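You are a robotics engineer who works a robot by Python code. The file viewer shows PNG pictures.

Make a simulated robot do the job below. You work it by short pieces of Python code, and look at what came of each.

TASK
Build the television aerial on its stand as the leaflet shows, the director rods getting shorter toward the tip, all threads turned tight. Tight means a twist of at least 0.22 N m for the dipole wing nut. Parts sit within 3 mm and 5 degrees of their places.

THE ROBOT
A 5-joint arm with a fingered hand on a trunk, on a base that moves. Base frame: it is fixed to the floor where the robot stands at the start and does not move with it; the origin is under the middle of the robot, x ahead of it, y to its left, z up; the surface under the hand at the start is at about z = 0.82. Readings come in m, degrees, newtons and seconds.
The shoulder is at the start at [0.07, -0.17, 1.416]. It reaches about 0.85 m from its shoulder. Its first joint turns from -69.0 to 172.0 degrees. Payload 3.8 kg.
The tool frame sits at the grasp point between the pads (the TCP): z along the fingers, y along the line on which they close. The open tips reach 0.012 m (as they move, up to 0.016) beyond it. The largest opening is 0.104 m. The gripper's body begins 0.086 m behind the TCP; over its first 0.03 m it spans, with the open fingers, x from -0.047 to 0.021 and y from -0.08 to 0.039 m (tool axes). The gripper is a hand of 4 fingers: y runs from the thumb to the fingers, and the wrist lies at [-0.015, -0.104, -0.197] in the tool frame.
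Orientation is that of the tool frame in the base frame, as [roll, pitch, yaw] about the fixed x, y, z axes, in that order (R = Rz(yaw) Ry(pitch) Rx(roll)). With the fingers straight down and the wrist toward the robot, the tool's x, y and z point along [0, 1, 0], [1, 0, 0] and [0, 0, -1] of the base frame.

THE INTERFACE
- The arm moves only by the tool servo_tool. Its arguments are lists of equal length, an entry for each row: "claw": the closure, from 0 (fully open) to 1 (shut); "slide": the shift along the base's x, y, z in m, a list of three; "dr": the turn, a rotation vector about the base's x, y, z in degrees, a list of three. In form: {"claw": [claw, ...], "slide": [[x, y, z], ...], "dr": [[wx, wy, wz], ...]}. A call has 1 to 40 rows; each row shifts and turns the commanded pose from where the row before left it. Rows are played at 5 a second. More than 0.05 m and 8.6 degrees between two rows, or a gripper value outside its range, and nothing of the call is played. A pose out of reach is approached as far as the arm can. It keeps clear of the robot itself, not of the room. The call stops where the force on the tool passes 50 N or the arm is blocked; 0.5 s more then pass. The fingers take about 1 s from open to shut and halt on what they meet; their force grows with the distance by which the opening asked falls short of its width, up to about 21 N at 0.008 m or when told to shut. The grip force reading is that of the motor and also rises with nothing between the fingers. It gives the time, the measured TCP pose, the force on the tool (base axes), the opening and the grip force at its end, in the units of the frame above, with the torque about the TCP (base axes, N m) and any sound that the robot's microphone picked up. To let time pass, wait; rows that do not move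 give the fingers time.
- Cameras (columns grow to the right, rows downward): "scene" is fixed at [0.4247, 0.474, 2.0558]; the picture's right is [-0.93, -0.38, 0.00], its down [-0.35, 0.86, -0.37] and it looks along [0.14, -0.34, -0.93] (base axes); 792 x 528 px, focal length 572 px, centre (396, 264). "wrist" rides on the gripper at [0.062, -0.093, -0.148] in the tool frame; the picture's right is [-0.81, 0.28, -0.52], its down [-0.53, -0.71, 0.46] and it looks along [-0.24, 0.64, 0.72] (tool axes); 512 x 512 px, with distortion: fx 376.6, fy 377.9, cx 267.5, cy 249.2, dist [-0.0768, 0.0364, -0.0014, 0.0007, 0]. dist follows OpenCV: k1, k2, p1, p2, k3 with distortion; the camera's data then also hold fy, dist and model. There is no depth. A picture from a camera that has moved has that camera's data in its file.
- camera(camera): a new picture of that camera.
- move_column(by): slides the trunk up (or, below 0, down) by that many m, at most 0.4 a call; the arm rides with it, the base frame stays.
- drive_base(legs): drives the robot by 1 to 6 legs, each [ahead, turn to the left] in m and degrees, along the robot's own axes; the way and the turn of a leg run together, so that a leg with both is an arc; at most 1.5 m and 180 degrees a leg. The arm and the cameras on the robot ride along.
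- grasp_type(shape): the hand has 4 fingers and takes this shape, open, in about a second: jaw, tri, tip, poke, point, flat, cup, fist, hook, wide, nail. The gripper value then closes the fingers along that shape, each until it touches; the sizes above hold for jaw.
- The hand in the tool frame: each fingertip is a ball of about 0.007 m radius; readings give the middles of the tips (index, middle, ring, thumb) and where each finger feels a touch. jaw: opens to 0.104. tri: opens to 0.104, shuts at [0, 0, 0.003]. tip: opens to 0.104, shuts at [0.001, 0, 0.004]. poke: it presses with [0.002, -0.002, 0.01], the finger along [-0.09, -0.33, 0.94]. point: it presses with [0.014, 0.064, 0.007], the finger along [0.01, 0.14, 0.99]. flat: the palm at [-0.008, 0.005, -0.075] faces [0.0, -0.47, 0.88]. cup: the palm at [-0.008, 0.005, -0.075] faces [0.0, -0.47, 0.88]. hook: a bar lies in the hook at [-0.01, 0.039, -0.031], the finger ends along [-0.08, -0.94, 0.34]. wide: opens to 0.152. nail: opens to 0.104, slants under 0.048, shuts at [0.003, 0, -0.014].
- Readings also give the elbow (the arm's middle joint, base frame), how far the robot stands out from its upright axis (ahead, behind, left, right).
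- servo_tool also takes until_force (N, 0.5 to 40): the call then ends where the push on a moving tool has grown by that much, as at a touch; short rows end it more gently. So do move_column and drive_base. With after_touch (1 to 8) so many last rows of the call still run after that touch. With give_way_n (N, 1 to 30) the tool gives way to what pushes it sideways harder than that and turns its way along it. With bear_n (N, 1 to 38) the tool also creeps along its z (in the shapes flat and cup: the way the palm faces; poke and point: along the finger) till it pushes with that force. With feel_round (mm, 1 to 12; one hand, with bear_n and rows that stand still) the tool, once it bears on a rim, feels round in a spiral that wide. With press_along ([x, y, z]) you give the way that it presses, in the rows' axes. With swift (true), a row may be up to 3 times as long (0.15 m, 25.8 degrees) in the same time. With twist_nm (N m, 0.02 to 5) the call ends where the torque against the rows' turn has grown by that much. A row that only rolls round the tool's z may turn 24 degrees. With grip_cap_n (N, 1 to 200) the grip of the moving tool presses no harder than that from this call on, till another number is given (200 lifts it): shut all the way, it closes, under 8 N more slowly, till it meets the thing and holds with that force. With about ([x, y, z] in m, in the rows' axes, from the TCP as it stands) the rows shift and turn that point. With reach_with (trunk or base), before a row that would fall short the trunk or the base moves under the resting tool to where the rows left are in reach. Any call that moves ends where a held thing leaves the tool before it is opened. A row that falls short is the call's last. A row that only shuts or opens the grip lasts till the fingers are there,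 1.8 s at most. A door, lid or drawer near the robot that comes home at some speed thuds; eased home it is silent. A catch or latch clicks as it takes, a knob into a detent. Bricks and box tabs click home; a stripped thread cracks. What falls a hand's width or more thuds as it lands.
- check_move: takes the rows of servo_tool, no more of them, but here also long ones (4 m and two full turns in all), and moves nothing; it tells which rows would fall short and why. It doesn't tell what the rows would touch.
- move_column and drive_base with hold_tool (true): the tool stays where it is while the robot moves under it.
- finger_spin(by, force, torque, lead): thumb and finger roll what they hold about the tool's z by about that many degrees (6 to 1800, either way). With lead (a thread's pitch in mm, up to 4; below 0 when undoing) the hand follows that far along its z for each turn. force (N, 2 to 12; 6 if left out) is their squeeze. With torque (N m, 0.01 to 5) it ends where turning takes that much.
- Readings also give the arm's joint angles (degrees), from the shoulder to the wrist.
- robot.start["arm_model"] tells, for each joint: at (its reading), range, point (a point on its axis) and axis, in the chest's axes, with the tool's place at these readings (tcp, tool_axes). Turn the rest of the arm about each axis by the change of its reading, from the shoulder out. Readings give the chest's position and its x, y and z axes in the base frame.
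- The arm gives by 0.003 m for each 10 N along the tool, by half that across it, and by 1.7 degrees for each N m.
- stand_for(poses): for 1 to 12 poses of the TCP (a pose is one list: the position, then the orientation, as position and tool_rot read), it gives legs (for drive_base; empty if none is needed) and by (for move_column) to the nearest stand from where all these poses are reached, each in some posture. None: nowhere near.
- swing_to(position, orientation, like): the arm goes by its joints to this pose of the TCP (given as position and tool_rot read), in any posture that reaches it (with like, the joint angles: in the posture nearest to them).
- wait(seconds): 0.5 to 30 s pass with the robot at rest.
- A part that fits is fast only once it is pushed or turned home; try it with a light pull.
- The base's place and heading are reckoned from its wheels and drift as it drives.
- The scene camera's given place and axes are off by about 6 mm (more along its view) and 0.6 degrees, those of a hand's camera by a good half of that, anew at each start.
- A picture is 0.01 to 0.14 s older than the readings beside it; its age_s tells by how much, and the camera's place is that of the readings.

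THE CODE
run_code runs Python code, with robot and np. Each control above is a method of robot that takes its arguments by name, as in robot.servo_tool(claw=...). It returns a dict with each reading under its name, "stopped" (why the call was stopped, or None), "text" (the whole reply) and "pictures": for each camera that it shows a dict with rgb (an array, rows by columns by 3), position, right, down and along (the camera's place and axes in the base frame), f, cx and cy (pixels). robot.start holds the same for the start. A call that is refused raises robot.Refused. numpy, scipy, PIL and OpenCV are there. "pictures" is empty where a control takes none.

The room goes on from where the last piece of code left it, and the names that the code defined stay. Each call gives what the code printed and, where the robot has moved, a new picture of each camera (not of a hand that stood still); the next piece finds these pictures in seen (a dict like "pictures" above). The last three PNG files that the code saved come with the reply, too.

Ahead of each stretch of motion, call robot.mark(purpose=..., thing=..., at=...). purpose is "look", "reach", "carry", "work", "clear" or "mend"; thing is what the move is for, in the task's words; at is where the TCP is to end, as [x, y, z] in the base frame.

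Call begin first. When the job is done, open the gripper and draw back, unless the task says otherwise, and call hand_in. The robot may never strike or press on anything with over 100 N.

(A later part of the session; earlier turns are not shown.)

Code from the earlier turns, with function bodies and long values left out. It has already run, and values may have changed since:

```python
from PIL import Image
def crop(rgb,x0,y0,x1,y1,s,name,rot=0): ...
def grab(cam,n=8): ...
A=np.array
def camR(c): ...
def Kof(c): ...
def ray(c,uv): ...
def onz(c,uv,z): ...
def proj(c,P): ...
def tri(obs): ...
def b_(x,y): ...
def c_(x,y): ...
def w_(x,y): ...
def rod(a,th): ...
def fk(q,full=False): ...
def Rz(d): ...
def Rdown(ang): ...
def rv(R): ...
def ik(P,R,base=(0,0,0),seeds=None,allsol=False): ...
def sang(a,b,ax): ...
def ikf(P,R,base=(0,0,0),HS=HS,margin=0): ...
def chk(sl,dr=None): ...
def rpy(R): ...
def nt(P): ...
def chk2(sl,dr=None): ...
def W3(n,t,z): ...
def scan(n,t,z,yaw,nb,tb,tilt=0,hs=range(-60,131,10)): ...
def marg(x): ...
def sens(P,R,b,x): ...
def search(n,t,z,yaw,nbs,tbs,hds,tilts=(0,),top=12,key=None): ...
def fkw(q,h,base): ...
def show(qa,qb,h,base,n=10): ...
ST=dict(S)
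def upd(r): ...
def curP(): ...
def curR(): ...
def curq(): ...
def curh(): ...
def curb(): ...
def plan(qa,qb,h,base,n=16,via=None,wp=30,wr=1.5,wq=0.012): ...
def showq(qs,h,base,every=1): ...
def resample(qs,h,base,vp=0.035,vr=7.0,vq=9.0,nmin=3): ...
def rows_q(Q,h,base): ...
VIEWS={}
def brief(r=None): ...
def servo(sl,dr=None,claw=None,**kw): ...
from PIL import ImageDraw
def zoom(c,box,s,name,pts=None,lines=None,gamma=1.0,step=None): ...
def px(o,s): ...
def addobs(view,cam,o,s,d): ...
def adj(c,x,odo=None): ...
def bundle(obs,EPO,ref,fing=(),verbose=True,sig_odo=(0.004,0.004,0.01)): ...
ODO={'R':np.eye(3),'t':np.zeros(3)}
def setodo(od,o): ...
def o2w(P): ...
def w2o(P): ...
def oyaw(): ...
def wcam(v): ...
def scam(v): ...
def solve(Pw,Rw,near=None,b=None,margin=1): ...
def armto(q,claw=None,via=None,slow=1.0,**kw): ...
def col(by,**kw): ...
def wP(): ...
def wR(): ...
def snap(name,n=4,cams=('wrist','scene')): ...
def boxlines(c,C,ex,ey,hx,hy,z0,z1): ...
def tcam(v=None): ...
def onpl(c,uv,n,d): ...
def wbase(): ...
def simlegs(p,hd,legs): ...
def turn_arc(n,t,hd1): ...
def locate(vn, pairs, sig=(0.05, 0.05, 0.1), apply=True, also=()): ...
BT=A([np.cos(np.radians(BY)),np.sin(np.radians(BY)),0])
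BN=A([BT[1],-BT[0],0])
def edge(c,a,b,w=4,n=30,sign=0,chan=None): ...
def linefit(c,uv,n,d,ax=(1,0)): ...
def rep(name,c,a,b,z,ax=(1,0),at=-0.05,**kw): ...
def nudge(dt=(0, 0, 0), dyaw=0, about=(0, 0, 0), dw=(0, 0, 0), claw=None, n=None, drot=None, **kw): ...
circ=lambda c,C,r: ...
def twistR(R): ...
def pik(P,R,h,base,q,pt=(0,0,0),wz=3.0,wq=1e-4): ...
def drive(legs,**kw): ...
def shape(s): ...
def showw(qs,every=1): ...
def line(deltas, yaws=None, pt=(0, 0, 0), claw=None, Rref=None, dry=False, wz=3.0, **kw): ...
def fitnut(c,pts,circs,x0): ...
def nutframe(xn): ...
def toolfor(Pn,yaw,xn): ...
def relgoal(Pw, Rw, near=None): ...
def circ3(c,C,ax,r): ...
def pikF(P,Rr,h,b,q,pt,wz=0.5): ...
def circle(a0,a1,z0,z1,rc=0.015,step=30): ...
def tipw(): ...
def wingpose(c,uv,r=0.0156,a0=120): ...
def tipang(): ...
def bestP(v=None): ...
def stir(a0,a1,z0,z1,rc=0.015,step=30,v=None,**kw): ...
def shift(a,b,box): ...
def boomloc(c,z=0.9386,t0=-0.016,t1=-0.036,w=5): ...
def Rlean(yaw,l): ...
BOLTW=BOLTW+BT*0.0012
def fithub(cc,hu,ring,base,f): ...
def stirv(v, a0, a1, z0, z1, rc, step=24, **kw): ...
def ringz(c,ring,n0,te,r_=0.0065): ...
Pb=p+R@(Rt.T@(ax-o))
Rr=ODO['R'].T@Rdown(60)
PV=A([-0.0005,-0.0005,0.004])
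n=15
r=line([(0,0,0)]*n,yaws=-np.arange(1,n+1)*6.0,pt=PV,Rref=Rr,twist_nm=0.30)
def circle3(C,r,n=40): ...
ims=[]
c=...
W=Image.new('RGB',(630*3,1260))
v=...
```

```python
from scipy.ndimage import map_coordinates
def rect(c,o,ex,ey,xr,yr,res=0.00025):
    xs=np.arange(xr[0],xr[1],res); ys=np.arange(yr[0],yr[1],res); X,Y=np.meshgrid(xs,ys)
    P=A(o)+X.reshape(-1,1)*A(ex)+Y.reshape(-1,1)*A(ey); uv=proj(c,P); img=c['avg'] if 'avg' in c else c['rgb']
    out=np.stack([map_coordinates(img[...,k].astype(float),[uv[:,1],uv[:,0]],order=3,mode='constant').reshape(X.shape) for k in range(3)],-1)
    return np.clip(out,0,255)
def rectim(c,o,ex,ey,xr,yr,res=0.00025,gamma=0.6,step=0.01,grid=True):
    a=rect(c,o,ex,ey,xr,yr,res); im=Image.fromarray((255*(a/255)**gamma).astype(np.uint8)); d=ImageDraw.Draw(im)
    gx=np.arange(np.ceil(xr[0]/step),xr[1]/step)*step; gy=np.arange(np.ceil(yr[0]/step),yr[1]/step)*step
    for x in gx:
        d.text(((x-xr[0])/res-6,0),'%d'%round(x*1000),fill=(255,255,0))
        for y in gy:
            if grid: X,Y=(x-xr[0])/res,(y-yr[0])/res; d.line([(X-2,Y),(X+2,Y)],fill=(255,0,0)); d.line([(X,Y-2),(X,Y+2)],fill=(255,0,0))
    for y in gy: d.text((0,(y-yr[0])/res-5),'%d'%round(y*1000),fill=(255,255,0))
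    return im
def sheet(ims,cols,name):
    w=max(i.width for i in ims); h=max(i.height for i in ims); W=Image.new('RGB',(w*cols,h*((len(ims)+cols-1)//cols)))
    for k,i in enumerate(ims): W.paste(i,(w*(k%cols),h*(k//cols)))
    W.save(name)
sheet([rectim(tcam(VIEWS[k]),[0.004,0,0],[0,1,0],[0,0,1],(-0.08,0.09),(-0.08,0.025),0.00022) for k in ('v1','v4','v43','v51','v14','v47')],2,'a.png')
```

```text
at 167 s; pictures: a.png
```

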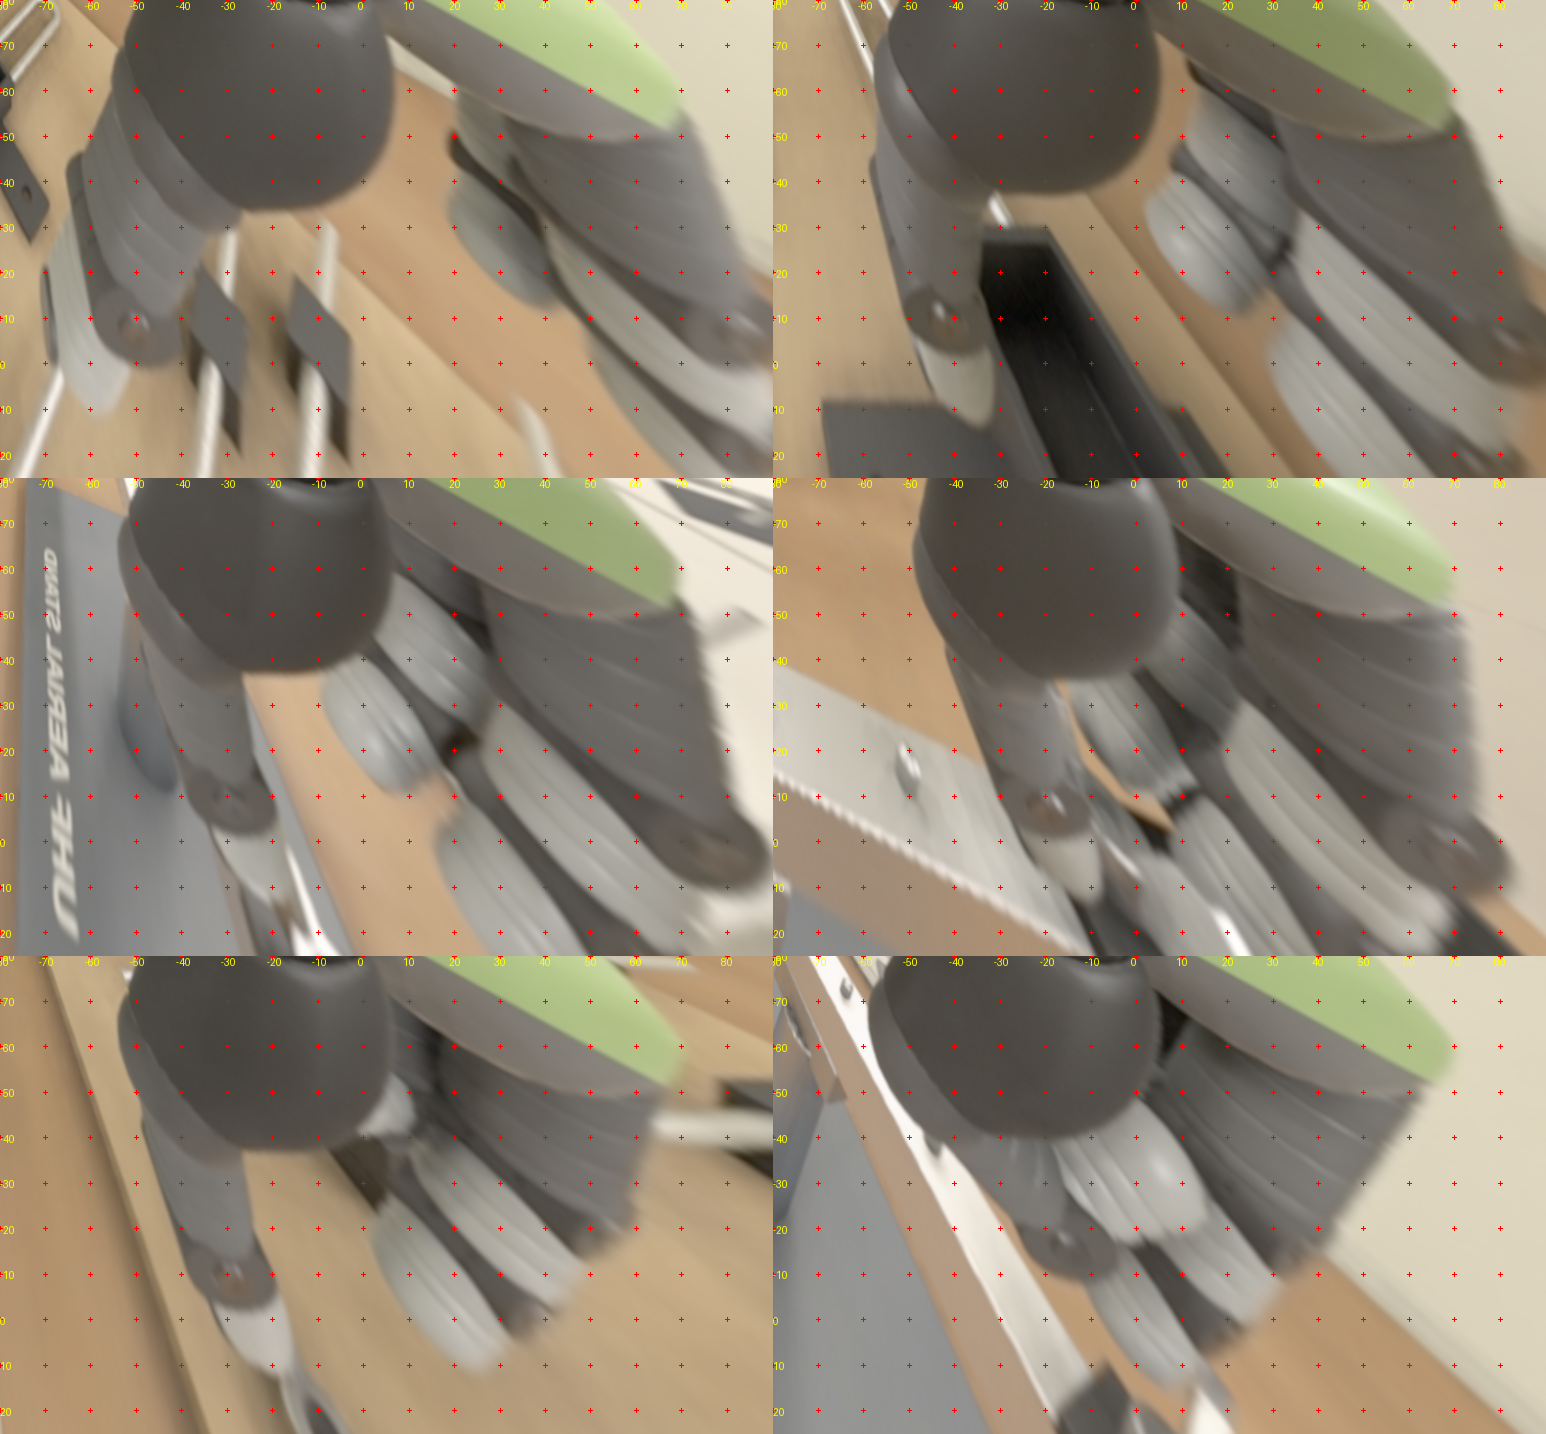

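```python
b=curb(); h=curh(); q=curq(); p,R,_=fkw(q,h,b); Rr=ODO['R'].T@Rdown(-30)
nut=p+R@A([0.0,0.001,0.0045]); foot=nut-[0,0,0.009]; print(foot,Pb)
TH=A([-0.0004,-0.0455,0.0027])
def pol(a,r,z): return ODO['R'].T@A([r*np.cos(np.radians(a)),r*np.sin(np.radians(a)),z])
g=foot+pol(122,0.019,0.0135); d=g-(p+R@TH); print(d)
D=[A([0,0,0.001]),d*A([0.12,0.12,0.5]),d*A([0.35,0.35,0.9]),d*A([0.6,0.6,1]),d*A([0.85,0.85,1]),d]
r=line(D,pt=TH,Rref=Rr,wz=0.5,claw=[0.8,0.6,0.42,0.3,0.25,0.25]); print(r['fingertips'],r.get('touch'))
v=snap('v54'); c=wcam(v); print(boomloc(c))
```

```text
[0.8275 0.4842 0.9418] [0.8277 0.4874 0.9418]
[ 0.0304 -0.0063  0.0066]
yaw/lean [(np.float64(-29.1), np.float64(5.0)), (np.float64(-30.8), np.float64(4.9)), (np.float64(-31.0), np.float64(5.3)), (np.float64(-31.3), np.float64(5.7)), (np.float64(-31.5), np.float64(6.0)), (np.float64(-31.8), np.float64(6.3)), (np.float64(-31.9), np.float64(6.4)), (np.float64(-31.9), np.float64(6.4))] max dq 1.7
stop: None | P [0.8562 0.4774 0.9623] nt [0.6477 0.7358 0.9623] rpy [173.9, 1.7, 57.7] F [-0.9, 0.3, -0.1] T [0.01, 0.02, 0.0] gap 0.0789 gf 0.1
   q [  0.   43.2  89.1 -90.5  89.2] h 1.4205 base [0.1839, 0.4346, 58.2] clk 168.4
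    {"joints allow a turn about the tool's z of": [0.0, 0.0]}
[[0.0079, 0.0449, 0.0038], [-0.0087, 0.0452, 0.0039], [-0.0251, -0.007, -0.0551], [0.0068, -0.054, 0.0009]] None
(np.float64(-0.0007383774449633129), np.float64(0.017994662193323824), np.float64(-0.008843957837642335))
at 168 s; pictures: scene, wrist
```

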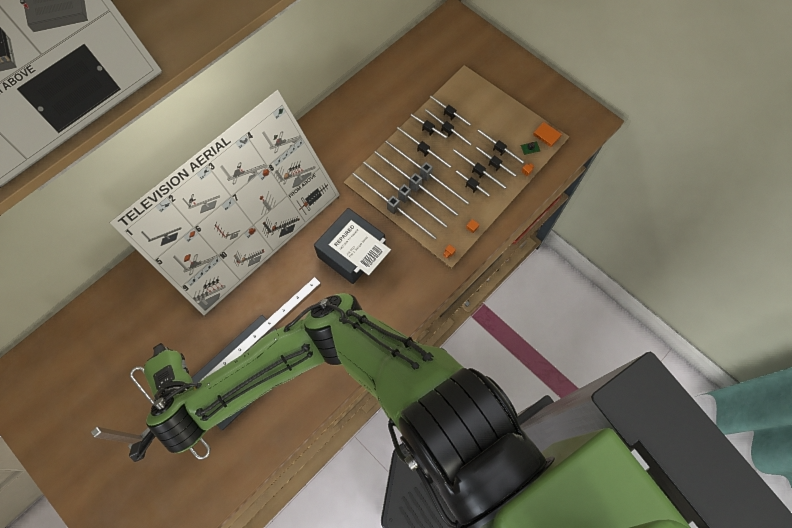

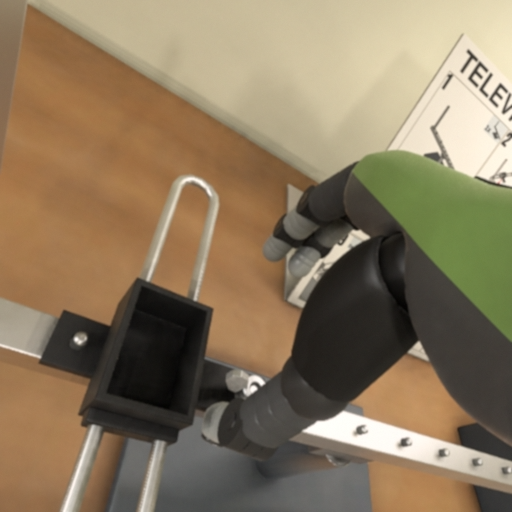

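```python
r=robot.wait(seconds=1.0); brief(r); print(r['fingertips'])
v=snap('v55'); c=wcam(v); tc=tcam(v); Rt=camR(c)@camR(tc).T; o=c['position']-Rt@tc['position']
zoom(c,(180,340,320,480),7,'a.png',gamma=0.6,pts=list(proj(tc,A([r['fingertips'][3]])))+list(proj(c,A([BOLTW+[0,0,0.009]]))))
```

```text
stop: None | P [0.8563 0.4775 0.9625] nt [0.6478 0.736  0.9625] rpy [173.8, 1.7, 57.8] F [0.9, 0.0, -0.3] T [-0.03, -0.01, 0.01] gap 0.078 gf 0.1
   q [ -0.1  43.2  89.1 -90.5  89.2] h 1.4205 base [0.1838, 0.4346, 58.2] clk 169.4
    {'mean force': [-0.06, -0.25, -0.02]}
[[0.0079, 0.0449, 0.0038], [-0.0088, 0.0461, 0.0038], [-0.0251, -0.007, -0.0551], [-0.0002, -0.0469, 0.0034]]
at 169 s; pictures: scene, wrist, a.png
```

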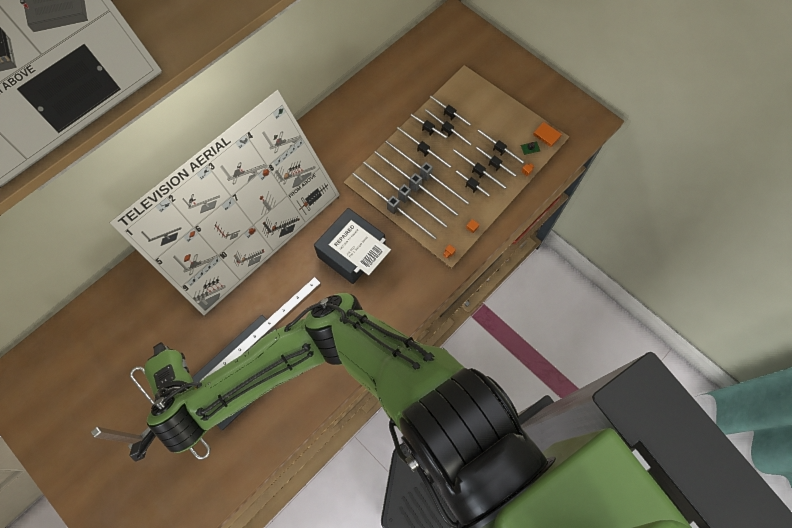

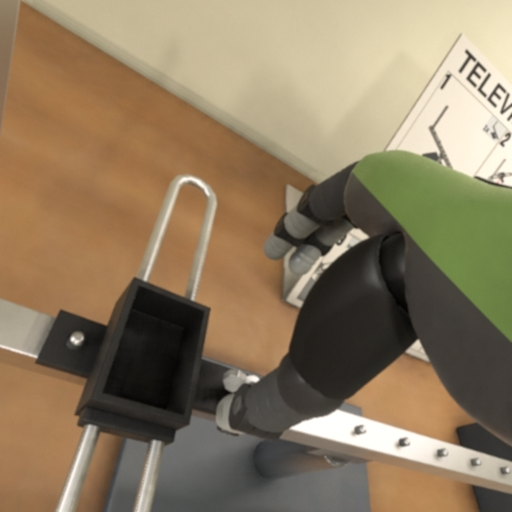

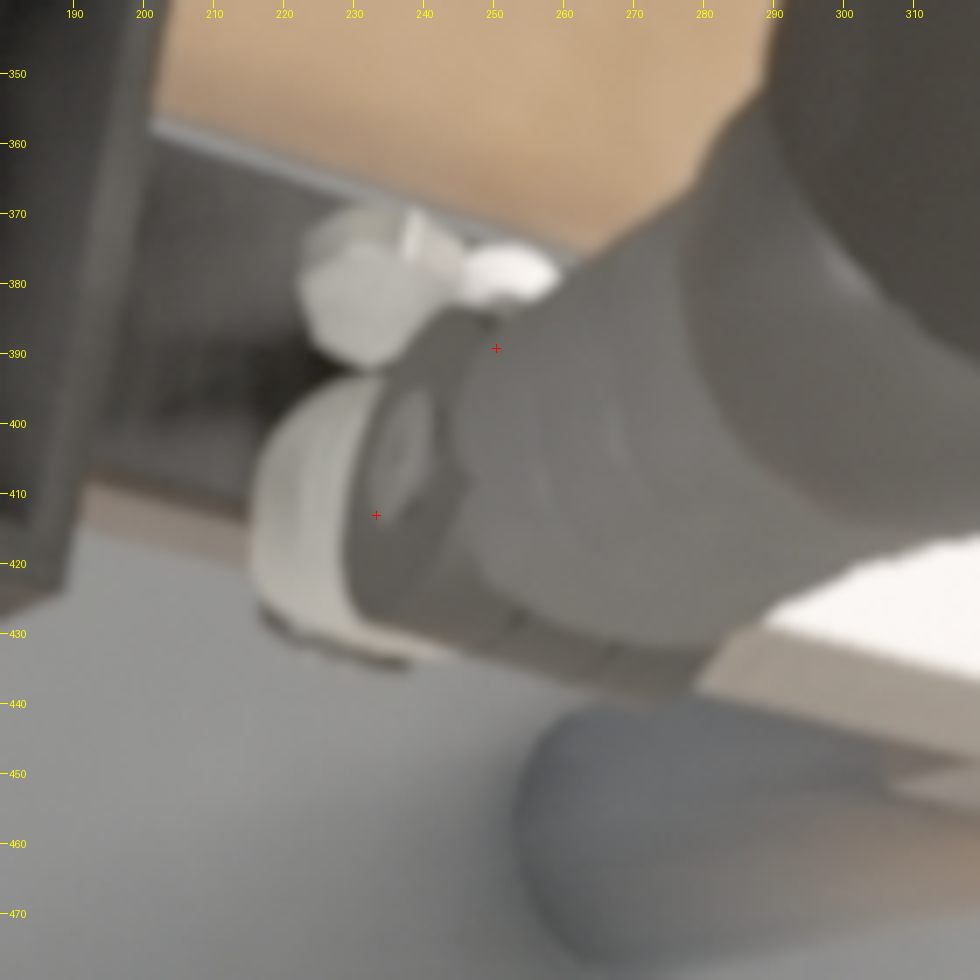

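```python
c47=wcam(VIEWS['v47']); c55=wcam(VIEWS['v55']); c53=wcam(VIEWS['v53']); c49=wcam(VIEWS['v49'])
Rb_=np.c_[BN,BT,[0,0,1]]
ims=[rectim(c,BOLTW+[0,0,0.965-0.9426],BN,-BT,(-0.04,0.04),(-0.08,-0.02),0.000125,gamma=0.5) for c in (c47,c55,c53,c49)]
sheet(ims,2,'a.png')
```

```text
at 169 s; pictures: a.png
```

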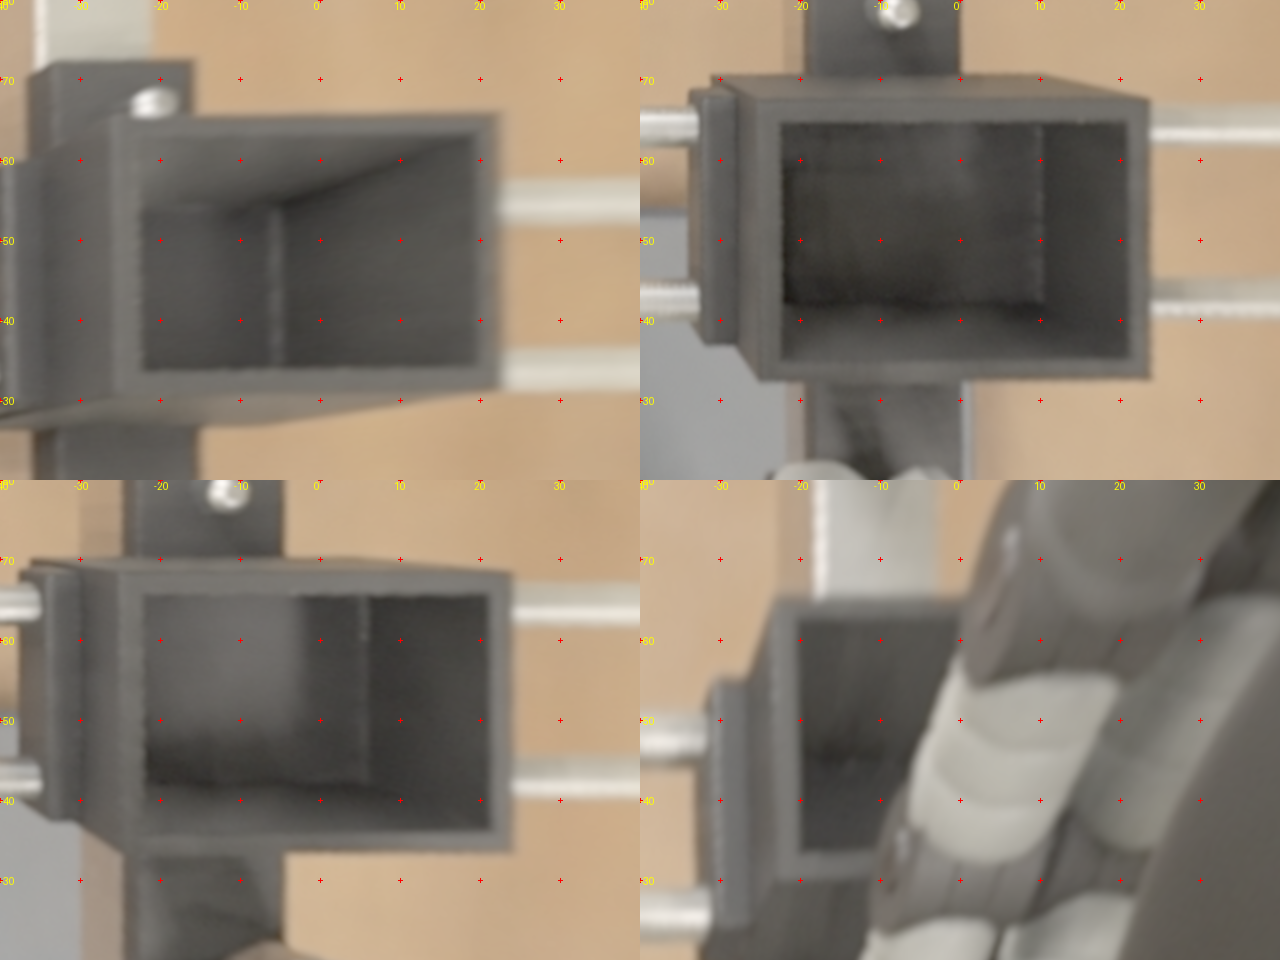

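```python
def toolw(v):
    c=wcam(v); tc=tcam(); Rt=camR(c)@camR(tc).T; return c['position']-Rt@tc['position'],Rt
TH=A(ST['fingertips'][3]); o,Rt=toolw(VIEWS['v55']); ax=BOLTW+BT*0.0008; d0=o+Rt@TH-ax
print('thumb ang %.0f r %.4f z %.4f'%(np.degrees(np.arctan2(d0[1],d0[0])),np.hypot(*d0[:2]),d0[2]))
angs=np.arange(100,100-450,-22.5)
D=[pol(a,0.0142,0.0125)-ODO['R'].T@d0 for a in angs]
r=line(D,pt=TH,Rref=Rr,wz=0.5,until_force=8); print(r['fingertips'],r.get('touch'))
v=snap('v56'); c=wcam(v); o,Rt=toolw(v); d=o+Rt@A(ST['fingertips'][3])-ax
print('thumb ang %.0f r %.4f z %.4f'%(np.degrees(np.arctan2(d[1],d[0])),np.hypot(*d[:2]),d[2]))
zoom(c,(180,340,320,480),7,'a.png',gamma=0.6,pts=list(proj(c,A([ax+[0,0,0.009]]))))
```

```text
thumb ang 126 r 0.0159 z 0.0122
yaw/lean [(np.float64(-32.2), np.float64(6.4)), (np.float64(-32.2), np.float64(6.4)), (np.float64(-32.6), np.float64(7.0)), (np.float64(-33.0), np.float64(8.1)), (np.float64(-33.0), np.float64(9.1)), (np.float64(-32.7), np.float64(9.3)), (np.float64(-32.3), np.float64(8.6)), (np.float64(-32.1), np.float64(7.5)), (np.float64(-32.0), np.float64(6.6)), (np.float64(-32.2), np.float64(6.4)), (np.float64(-32.6), np.float64(7.0)), (np.float64(-32.6), np.float64(7.0))] max dq 1.9
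stop: stopped in row 11: the force on the tool changed by as much as was asked; the commanded pose now lies on the row's line, as far along as the tool got | P [0.8724 0.4554 0.9679] nt [0.6703 0.7205 0.9679] rpy [171.3, 1.8, 56.1] F [8.5, 4.8, -2.8] T [0.01, -0.19, -0.43] gap 0.0762 gf 0.1
   q [ -1.4  45.7  87.8 -89.5  91.1] h 1.4215 base [0.1839, 0.4346, 58.2] clk 172.3
    {'touch': [None, None, None, [-0.003, -0.0491, 0.0045]], "joints allow a turn about the tool's z of": [0.0, 0.0], 'stopped in row 11': "the force on the tool changed by as much as was asked; the commanded pose now lies on the row's line, as far along as the tool got"}
[[0.0079, 0.0449, 0.0038], [-0.0088, 0.0461, 0.0038], [-0.0251, -0.007, -0.0551], [0.0035, -0.0419, 0.0042]] [None, None, None, [-0.003, -0.0491, 0.0045]]
thumb ang -30 r 0.0189 z 0.0136
at 173 s; pictures: scene, wrist, a.png
```

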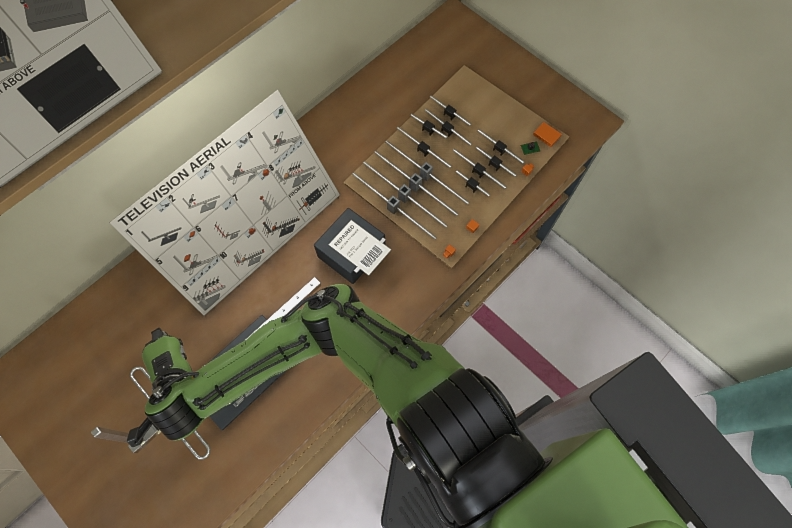

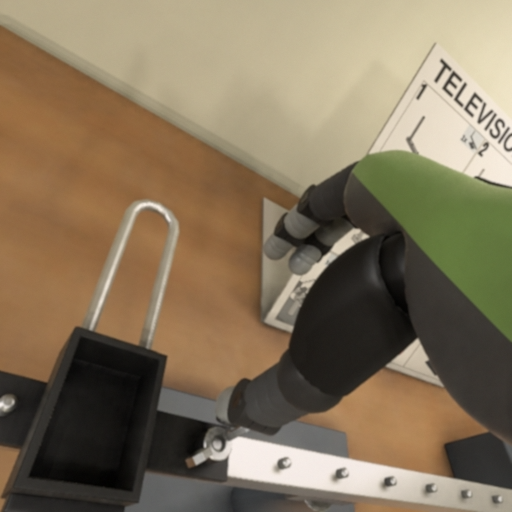

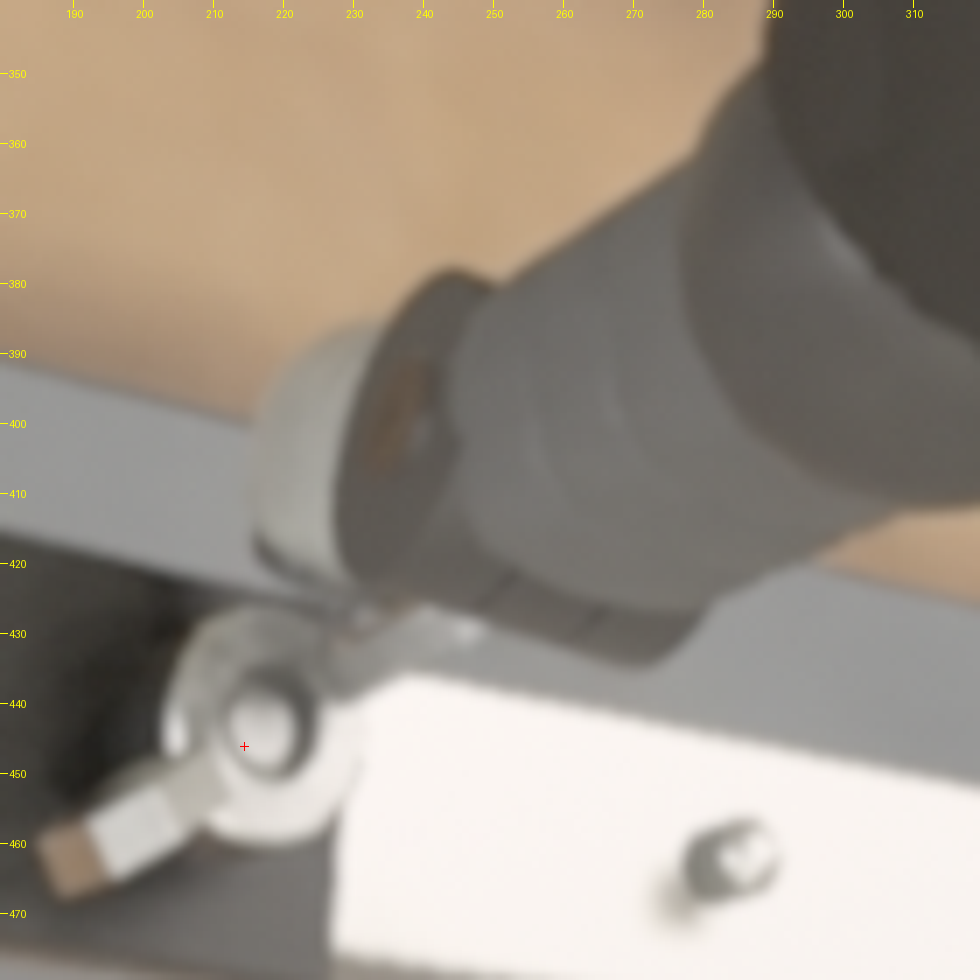

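```python
def nutT(v,ax):
    o,Rt=toolw(v); F=ODO['R']@A(v['st']['contact_force']); T=ODO['R']@A(v['st']['ft_torque']); return (T-np.cross(ax-o,F))[2],F
v=VIEWS['v56']; c=wcam(v)
ax56=onz(c,(217.3,443.2),BOLTW[2]+0.0085); ax56[2]=BOLTW[2]; print((ax56-BOLTW)@Rb_)
print('torque',nutT(v,ax56+[0,0,0.013]))
w=onz(c,(189.5,462),BOLTW[2]+0.017)-ax56; print('wing',np.degrees(np.arctan2(w[1],w[0])),np.hypot(*w[:2]))
o,Rt=toolw(v); tp=o+Rt@A(v['st']['touch'][3])-ax56; print('touch',np.degrees(np.arctan2(tp[1],tp[0])),np.hypot(*tp[:2]),tp[2])
sa=VIEWS['v53']['scene']; sb=VIEWS['v56']['scene']
zoom(sa,(200,260,340,440),5,'t.png'); i1=Image.open('t.png').copy(); zoom(sb,(200,260,340,440),5,'t.png'); sheet([i1,Image.open('t.png').copy()],2,'a.png')
import cv2
def shift(a,b,box):
    x0,y0,x1,y1=box; A_=a['avg'][y0:y1,x0:x1].mean(2).astype(np.float32); B_=b['avg'][y0:y1,x0:x1].mean(2).astype(np.float32)
    M=np.eye(2,3,dtype=np.float32); cv2.findTransformECC(A_,B_,M,cv2.MOTION_TRANSLATION); return M[:,2]
print(shift(sa,sb,(295,272,325,298)), shift(sa,sb,(85,422,110,445)))
```

```text
[ 0.0015 -0.0006  0.    ]
torque (np.float64(0.07638803234116393), array([ 8.5925,  4.6324, -2.8   ]))
wing 102.46096180384421 0.018447156517507186
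touch -55.598576220585294 0.01065388557286599 0.012436775811493828
[ 0.0644 -0.0792] [0.0441 0.0461]
at 173 s; pictures: t.png, a.png
```

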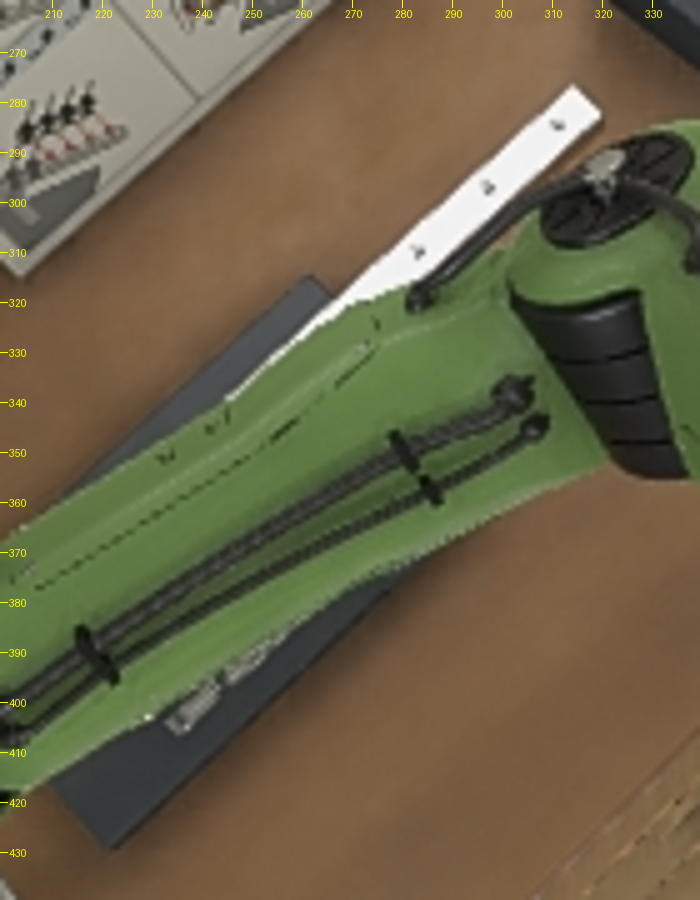

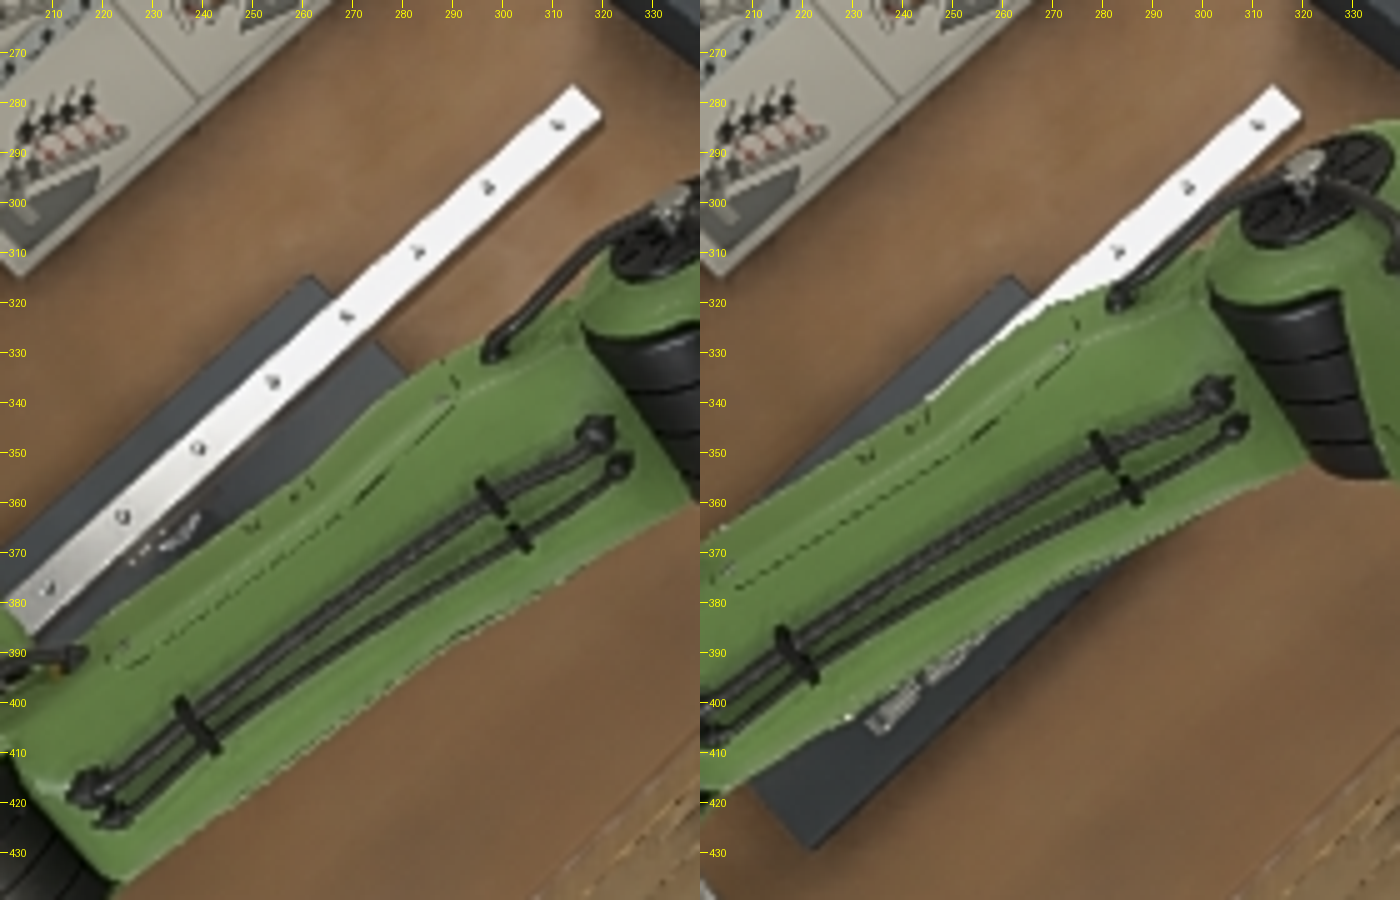

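```python
o,Rt=toolw(VIEWS['v56'])
for nm,pt in (('free',TH),('now',A(ST['fingertips'][3])),('touch',A(ST['touch'][3]))):
    d=o+Rt@pt-ax56; print(nm,'ang %.0f r %.4f z %.4f'%(np.degrees(np.arctan2(d[1],d[0])),np.hypot(*d[:2]),d[2]))
print(ST['text'])
c=wcam(VIEWS['v56'])
sheet([rectim(c,ax56+[0,0,z],BN,-BT,(-0.035,0.035),(-0.035,0.035),0.0001,gamma=0.6) for z in (0.0085,0.015)],2,'a.png')
```

```text
free ang -39 r 0.0120 z 0.0138
now ang -26 r 0.0173 z 0.0136
touch ang -56 r 0.0107 z 0.0124
clock: 172.3
position: [0.8724, 0.4554, 0.9679]
tool_rot: [171.3, 1.8, 56.1]
contact_force: [8.5, 4.8, -2.8]
ft_torque: [0.01, -0.19, -0.43]
finger_gap: 0.0762
gripper_force: 0.1
shape: tri
fingertips: [[0.0079, 0.0449, 0.0038], [-0.0088, 0.0461, 0.0038], [-0.0251, -0.007, -0.0551], [0.0035, -0.0419, 0.0042]]
touch: [-, -, -, [-0.003, -0.0491, 0.0045]]
joint angles: [-1.4, 45.7, 0.0, 87.8, 0.0, -89.5, 91.1]
elbow: [0.5802, 0.2961, 1.1798]
joints allow a turn about the tool's z of: [0.0, 0.0]
trunk travel left (down, up): [-0.873, 0.067]
robot x, y, heading: [0.1839, 0.4346, 58.2]
stands out: [0.471, 0.272, 0.309, 0.643]
chest position: [0.1854, 0.4362, 1.4215]
chest axes: [[0.5282, 0.8491, -0.0019], [-0.8491, 0.5282, 0.0012], [0.002, 0.0009, 1.0]]
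stopped in row 11: the force on the tool changed by as much as was asked; the commanded pose now lies on the row's line, as far along as the tool got
at 173 s; pictures: a.png
```

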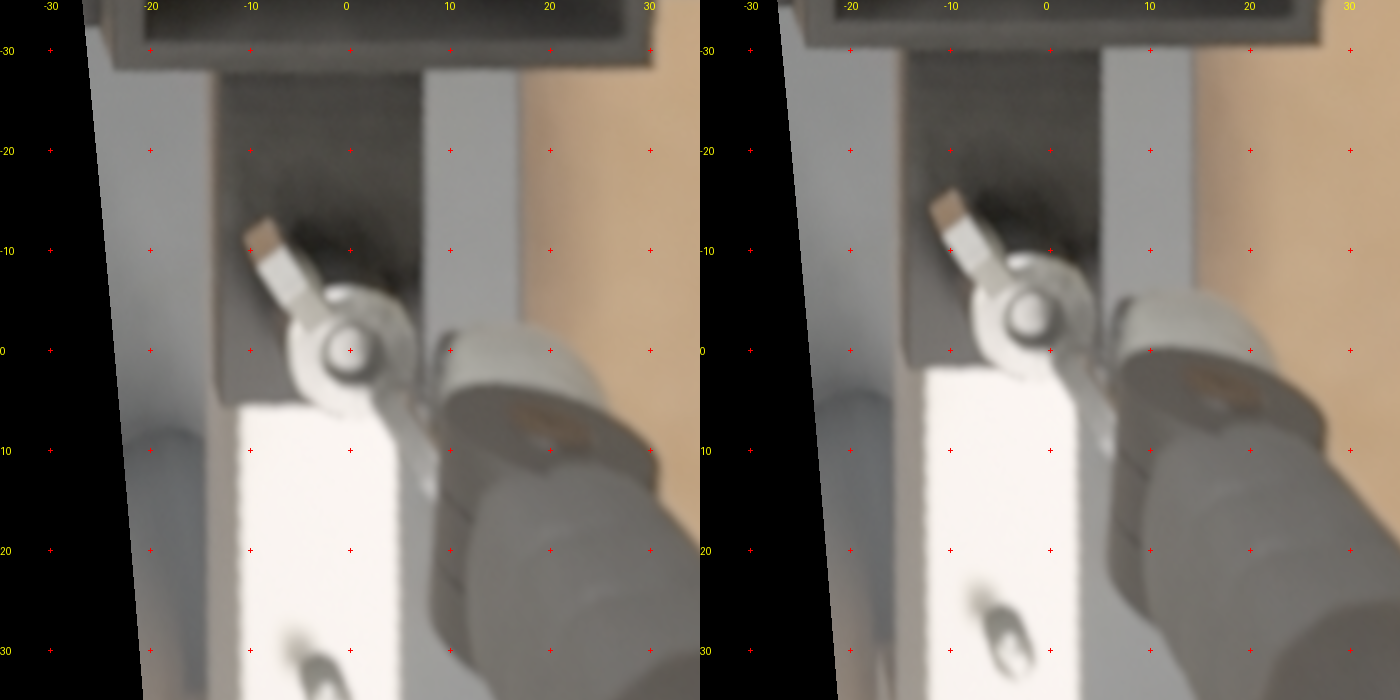

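```python
wv=pol(-80,1,0); nv=pol(10,1,0); up=A([0,0,1.])
r=line([nv*0.004+wv*0.001,nv*0.0068+wv*0.004,nv*0.0065+wv*0.0055],pt=TH,Rref=Rr,wz=0.5); print(r['fingertips'],r.get('touch'))
D=[-nv*s+wv*s*0.12 for s in np.arange(0.003,0.0225,0.0024)]
r=line(D,pt=TH,Rref=Rr,wz=0.5,until_force=15); print(r['fingertips'],r.get('touch'))
def nutrep(name):
    v=snap(name); c=wcam(v); o,Rt=toolw(v)
    print('torque by F/T',nutT(v,ax56+[0,0,0.013]))
    for nm,pt in (('free',TH),('now',ST['fingertips'][3]),('touch',ST['touch'][3] if ST.get('touch') else None)):
        if pt is not None: d=o+Rt@A(pt)-ax56; print(nm,'ang %.0f r %.4f z %.4f'%(np.degrees(np.arctan2(d[1],d[0])),np.hypot(*d[:2]),d[2]),'rxF',np.cross(d,ODO['R']@A(ST['contact_force']))[2].round(3))
    sheet([rectim(c,ax56+[0,0,z],BN,-BT,(-0.035,0.035),(-0.035,0.035),0.0001,gamma=0.6) for z in (0.0085,0.015)],2,'a.png')
    print(shift(VIEWS['v53']['scene'],v['scene'],(295,272,320,292)), shift(VIEWS['v53']['scene'],v['scene'],(85,422,110,445)))
nutrep('v57')
```

```text
yaw/lean [(np.float64(-33.7), np.float64(9.0)), (np.float64(-33.2), np.float64(9.0)), (np.float64(-33.4), np.float64(9.2)), (np.float64(-33.5), np.float64(9.4)), (np.float64(-33.5), np.float64(9.4))] max dq 2.0
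stop: None | P [0.8804 0.4519 0.9688] nt [0.6791 0.7199 0.9688] rpy [171.1, 3.0, 56.1] F [7.3, 5.5, -1.7] T [0.01, -0.08, -0.39] gap 0.0792 gf 0.1
   q [ -0.1  45.9  85.6 -89.1  89.3] h 1.4215 base [0.1838, 0.4346, 58.2] clk 173.8
    {'touch': [None, None, None, [-0.0079, -0.0563, 0.0016]], "joints allow a turn about the tool's z of": [0.0, 0.0]}
[[0.0079, 0.0449, 0.0038], [-0.0088, 0.0461, 0.0038], [-0.0251, -0.007, -0.0551], [-0.0024, -0.0489, 0.0018]] [None, None, None, [-0.0079, -0.0563, 0.0016]]
yaw/lean [(np.float64(-33.7), np.float64(9.5)), (np.float64(-33.4), np.float64(9.6)), (np.float64(-33.4), np.float64(9.7)), (np.float64(-33.3), np.float64(9.8)), (np.float64(-33.2), np.float64(9.9)), (np.float64(-33.1), np.float64(10.0)), (np.float64(-33.1), np.float64(10.1)), (np.float64(-33.0), np.float64(10.1)), (np.float64(-32.9), np.float64(10.2)), (np.float64(-32.8), np.float64(10.3)), (np.float64(-32.8), np.float64(10.3))] max dq 0.9
stop: None | P [0.8627 0.4466 0.9701] nt [0.6641 0.709  0.9701] rpy [170.4, 2.8, 56.7] F [13.7, 4.2, 3.0] T [0.13, -0.02, -0.6] gap 0.077 gf 0.0
   q [ -4.1  46.6  91.1 -91.3  92. ] h 1.4205 base [0.1839, 0.4346, 58.2] clk 176.1
    {'touch': [None, None, None, [0.001, -0.0494, 0.0013]], "joints allow a turn about the tool's z of": [0.0, 0.0]}
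[[0.0079, 0.0449, 0.0038], [-0.0088, 0.0461, 0.0038], [-0.0251, -0.007, -0.0551], [0.0033, -0.0404, 0.0013]] [None, None, None, [0.001, -0.0494, 0.0013]]
torque by F/T (np.float64(0.09906343305971888), array([13.7797,  3.9306,  3.    ]))
free ang -93 r 0.0149 z 0.0165 rxF 0.202
now ang -68 r 0.0165 z 0.0194 rxF 0.236
touch ang -101 r 0.0125 z 0.0181 rxF 0.159
[ 0.0098 -0.0233] [0.0559 0.0786]
at 176 s; pictures: scene, wrist, a.png
```

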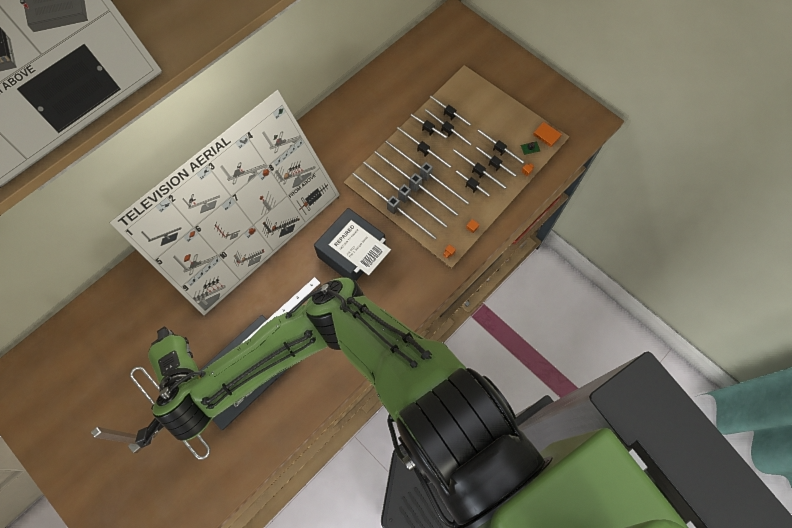

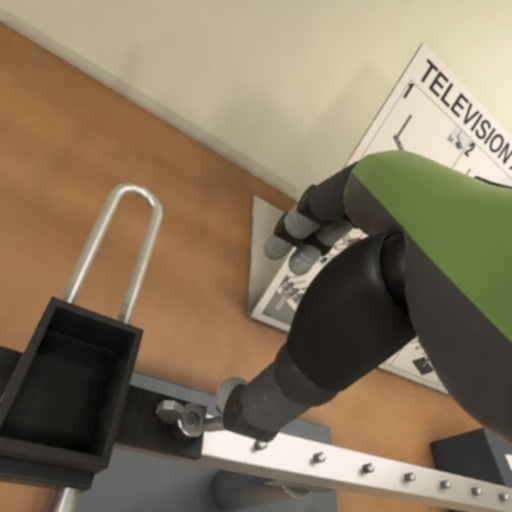

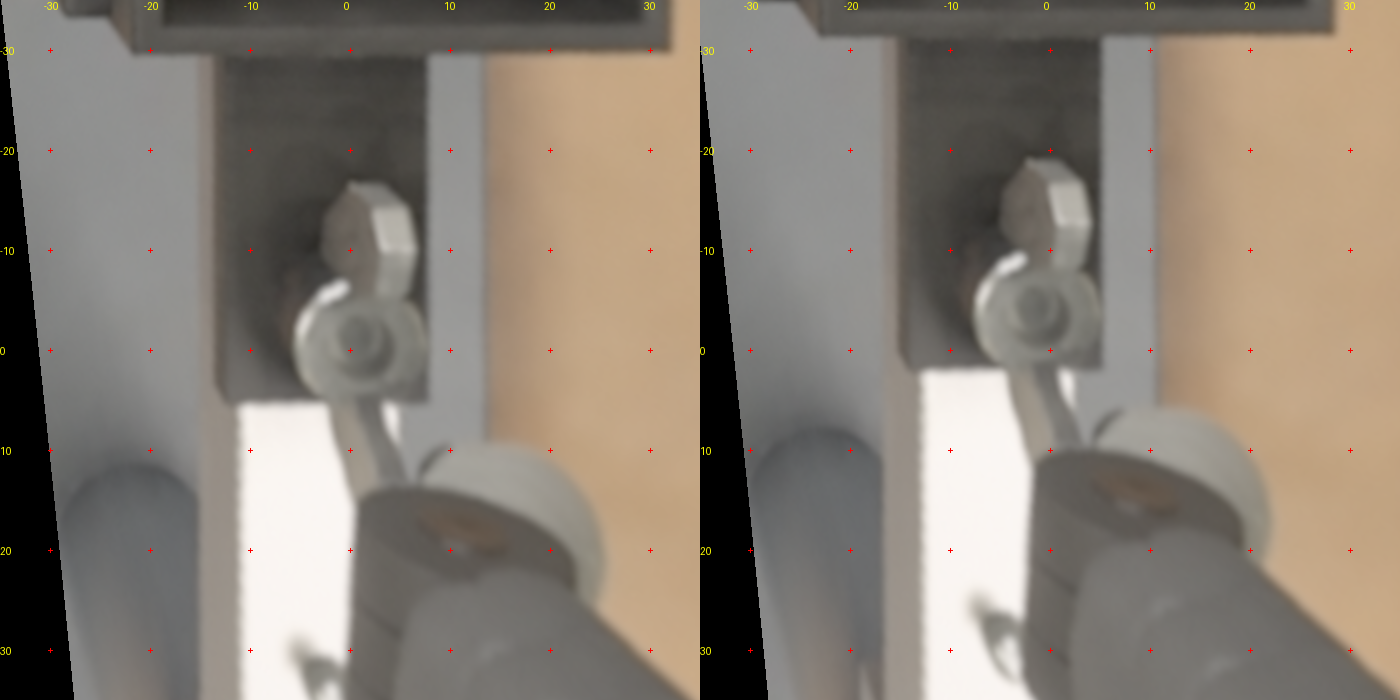

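```python
def arcpush(v,ax,a1,rc,z,step=12,**kw):
    o,Rt=toolw(v); d0=o+Rt@TH-ax; a0=np.degrees(np.arctan2(d0[1],d0[0])); a0=a0-360 if a0-a1>360 else a0; r0=np.hypot(*d0[:2]); n=int(np.ceil((a0-a1)/step)); print('from',a0,r0,d0[2],n)
    D=[pol(a0+(a1-a0)*(i+1)/n,r0+(rc-r0)*min(1,(i+1)/2),d0[2]+(z-d0[2])*min(1,(i+1)/2))-ODO['R'].T@d0 for i in range(n)]
    r=line(D,pt=TH,Rref=Rr,wz=0.5,**kw); print(r['fingertips'][3],r.get('touch')); return r
ax56=ax56+BN*0.0011+BT*0.0003
arcpush(VIEWS['v57'],ax56,-145,0.0145,0.0125,until_force=12)
nutrep('v58')
```

```text
from -97.78276860153778 0.014912731451236297 0.016462292946074375 4
yaw/lean [(np.float64(-33.2), np.float64(10.1)), (np.float64(-32.8), np.float64(9.9)), (np.float64(-32.6), np.float64(9.6)), (np.float64(-32.5), np.float64(9.4)), (np.float64(-32.4), np.float64(9.1)), (np.float64(-32.4), np.float64(9.1))] max dq 0.4
stop: stopped in row 3: the force on the tool changed by as much as was asked; the commanded pose now lies on the row's line, as far along as the tool got | P [0.8638 0.4542 0.9702] nt [0.6626 0.7165 0.9702] rpy [171.0, 2.3, 57.0] F [11.1, 0.5, 2.0] T [0.07, -0.06, -0.26] gap 0.077 gf 0.1
   q [ -3.   46.1  90.7 -90.9  91.4] h 1.4209 base [0.1838, 0.4345, 58.2] clk 177.4
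    {'touch': [None, None, None, [-0.0057, -0.047, 0.0024]], "joints allow a turn about the tool's z of": [0.0, 0.0], 'stopped in row 3': "the force on the tool changed by as much as was asked; the commanded pose now lies on the row's line, as far along as the tool got"}
[-0.0042, -0.0405, 0.0015] [None, None, None, [-0.0057, -0.047, 0.0024]]
torque by F/T (np.float64(0.11085343712012202), array([11.1077,  0.2823,  2.    ]))
free ang -102 r 0.0074 z 0.0183 rxF 0.08
now ang -85 r 0.0139 z 0.0213 rxF 0.154
touch ang -112 r 0.0126 z 0.0195 rxF 0.128
[ 0.0055 -0.0144] [0.0508 0.0652]
at 177 s; pictures: scene, wrist, a.png
```

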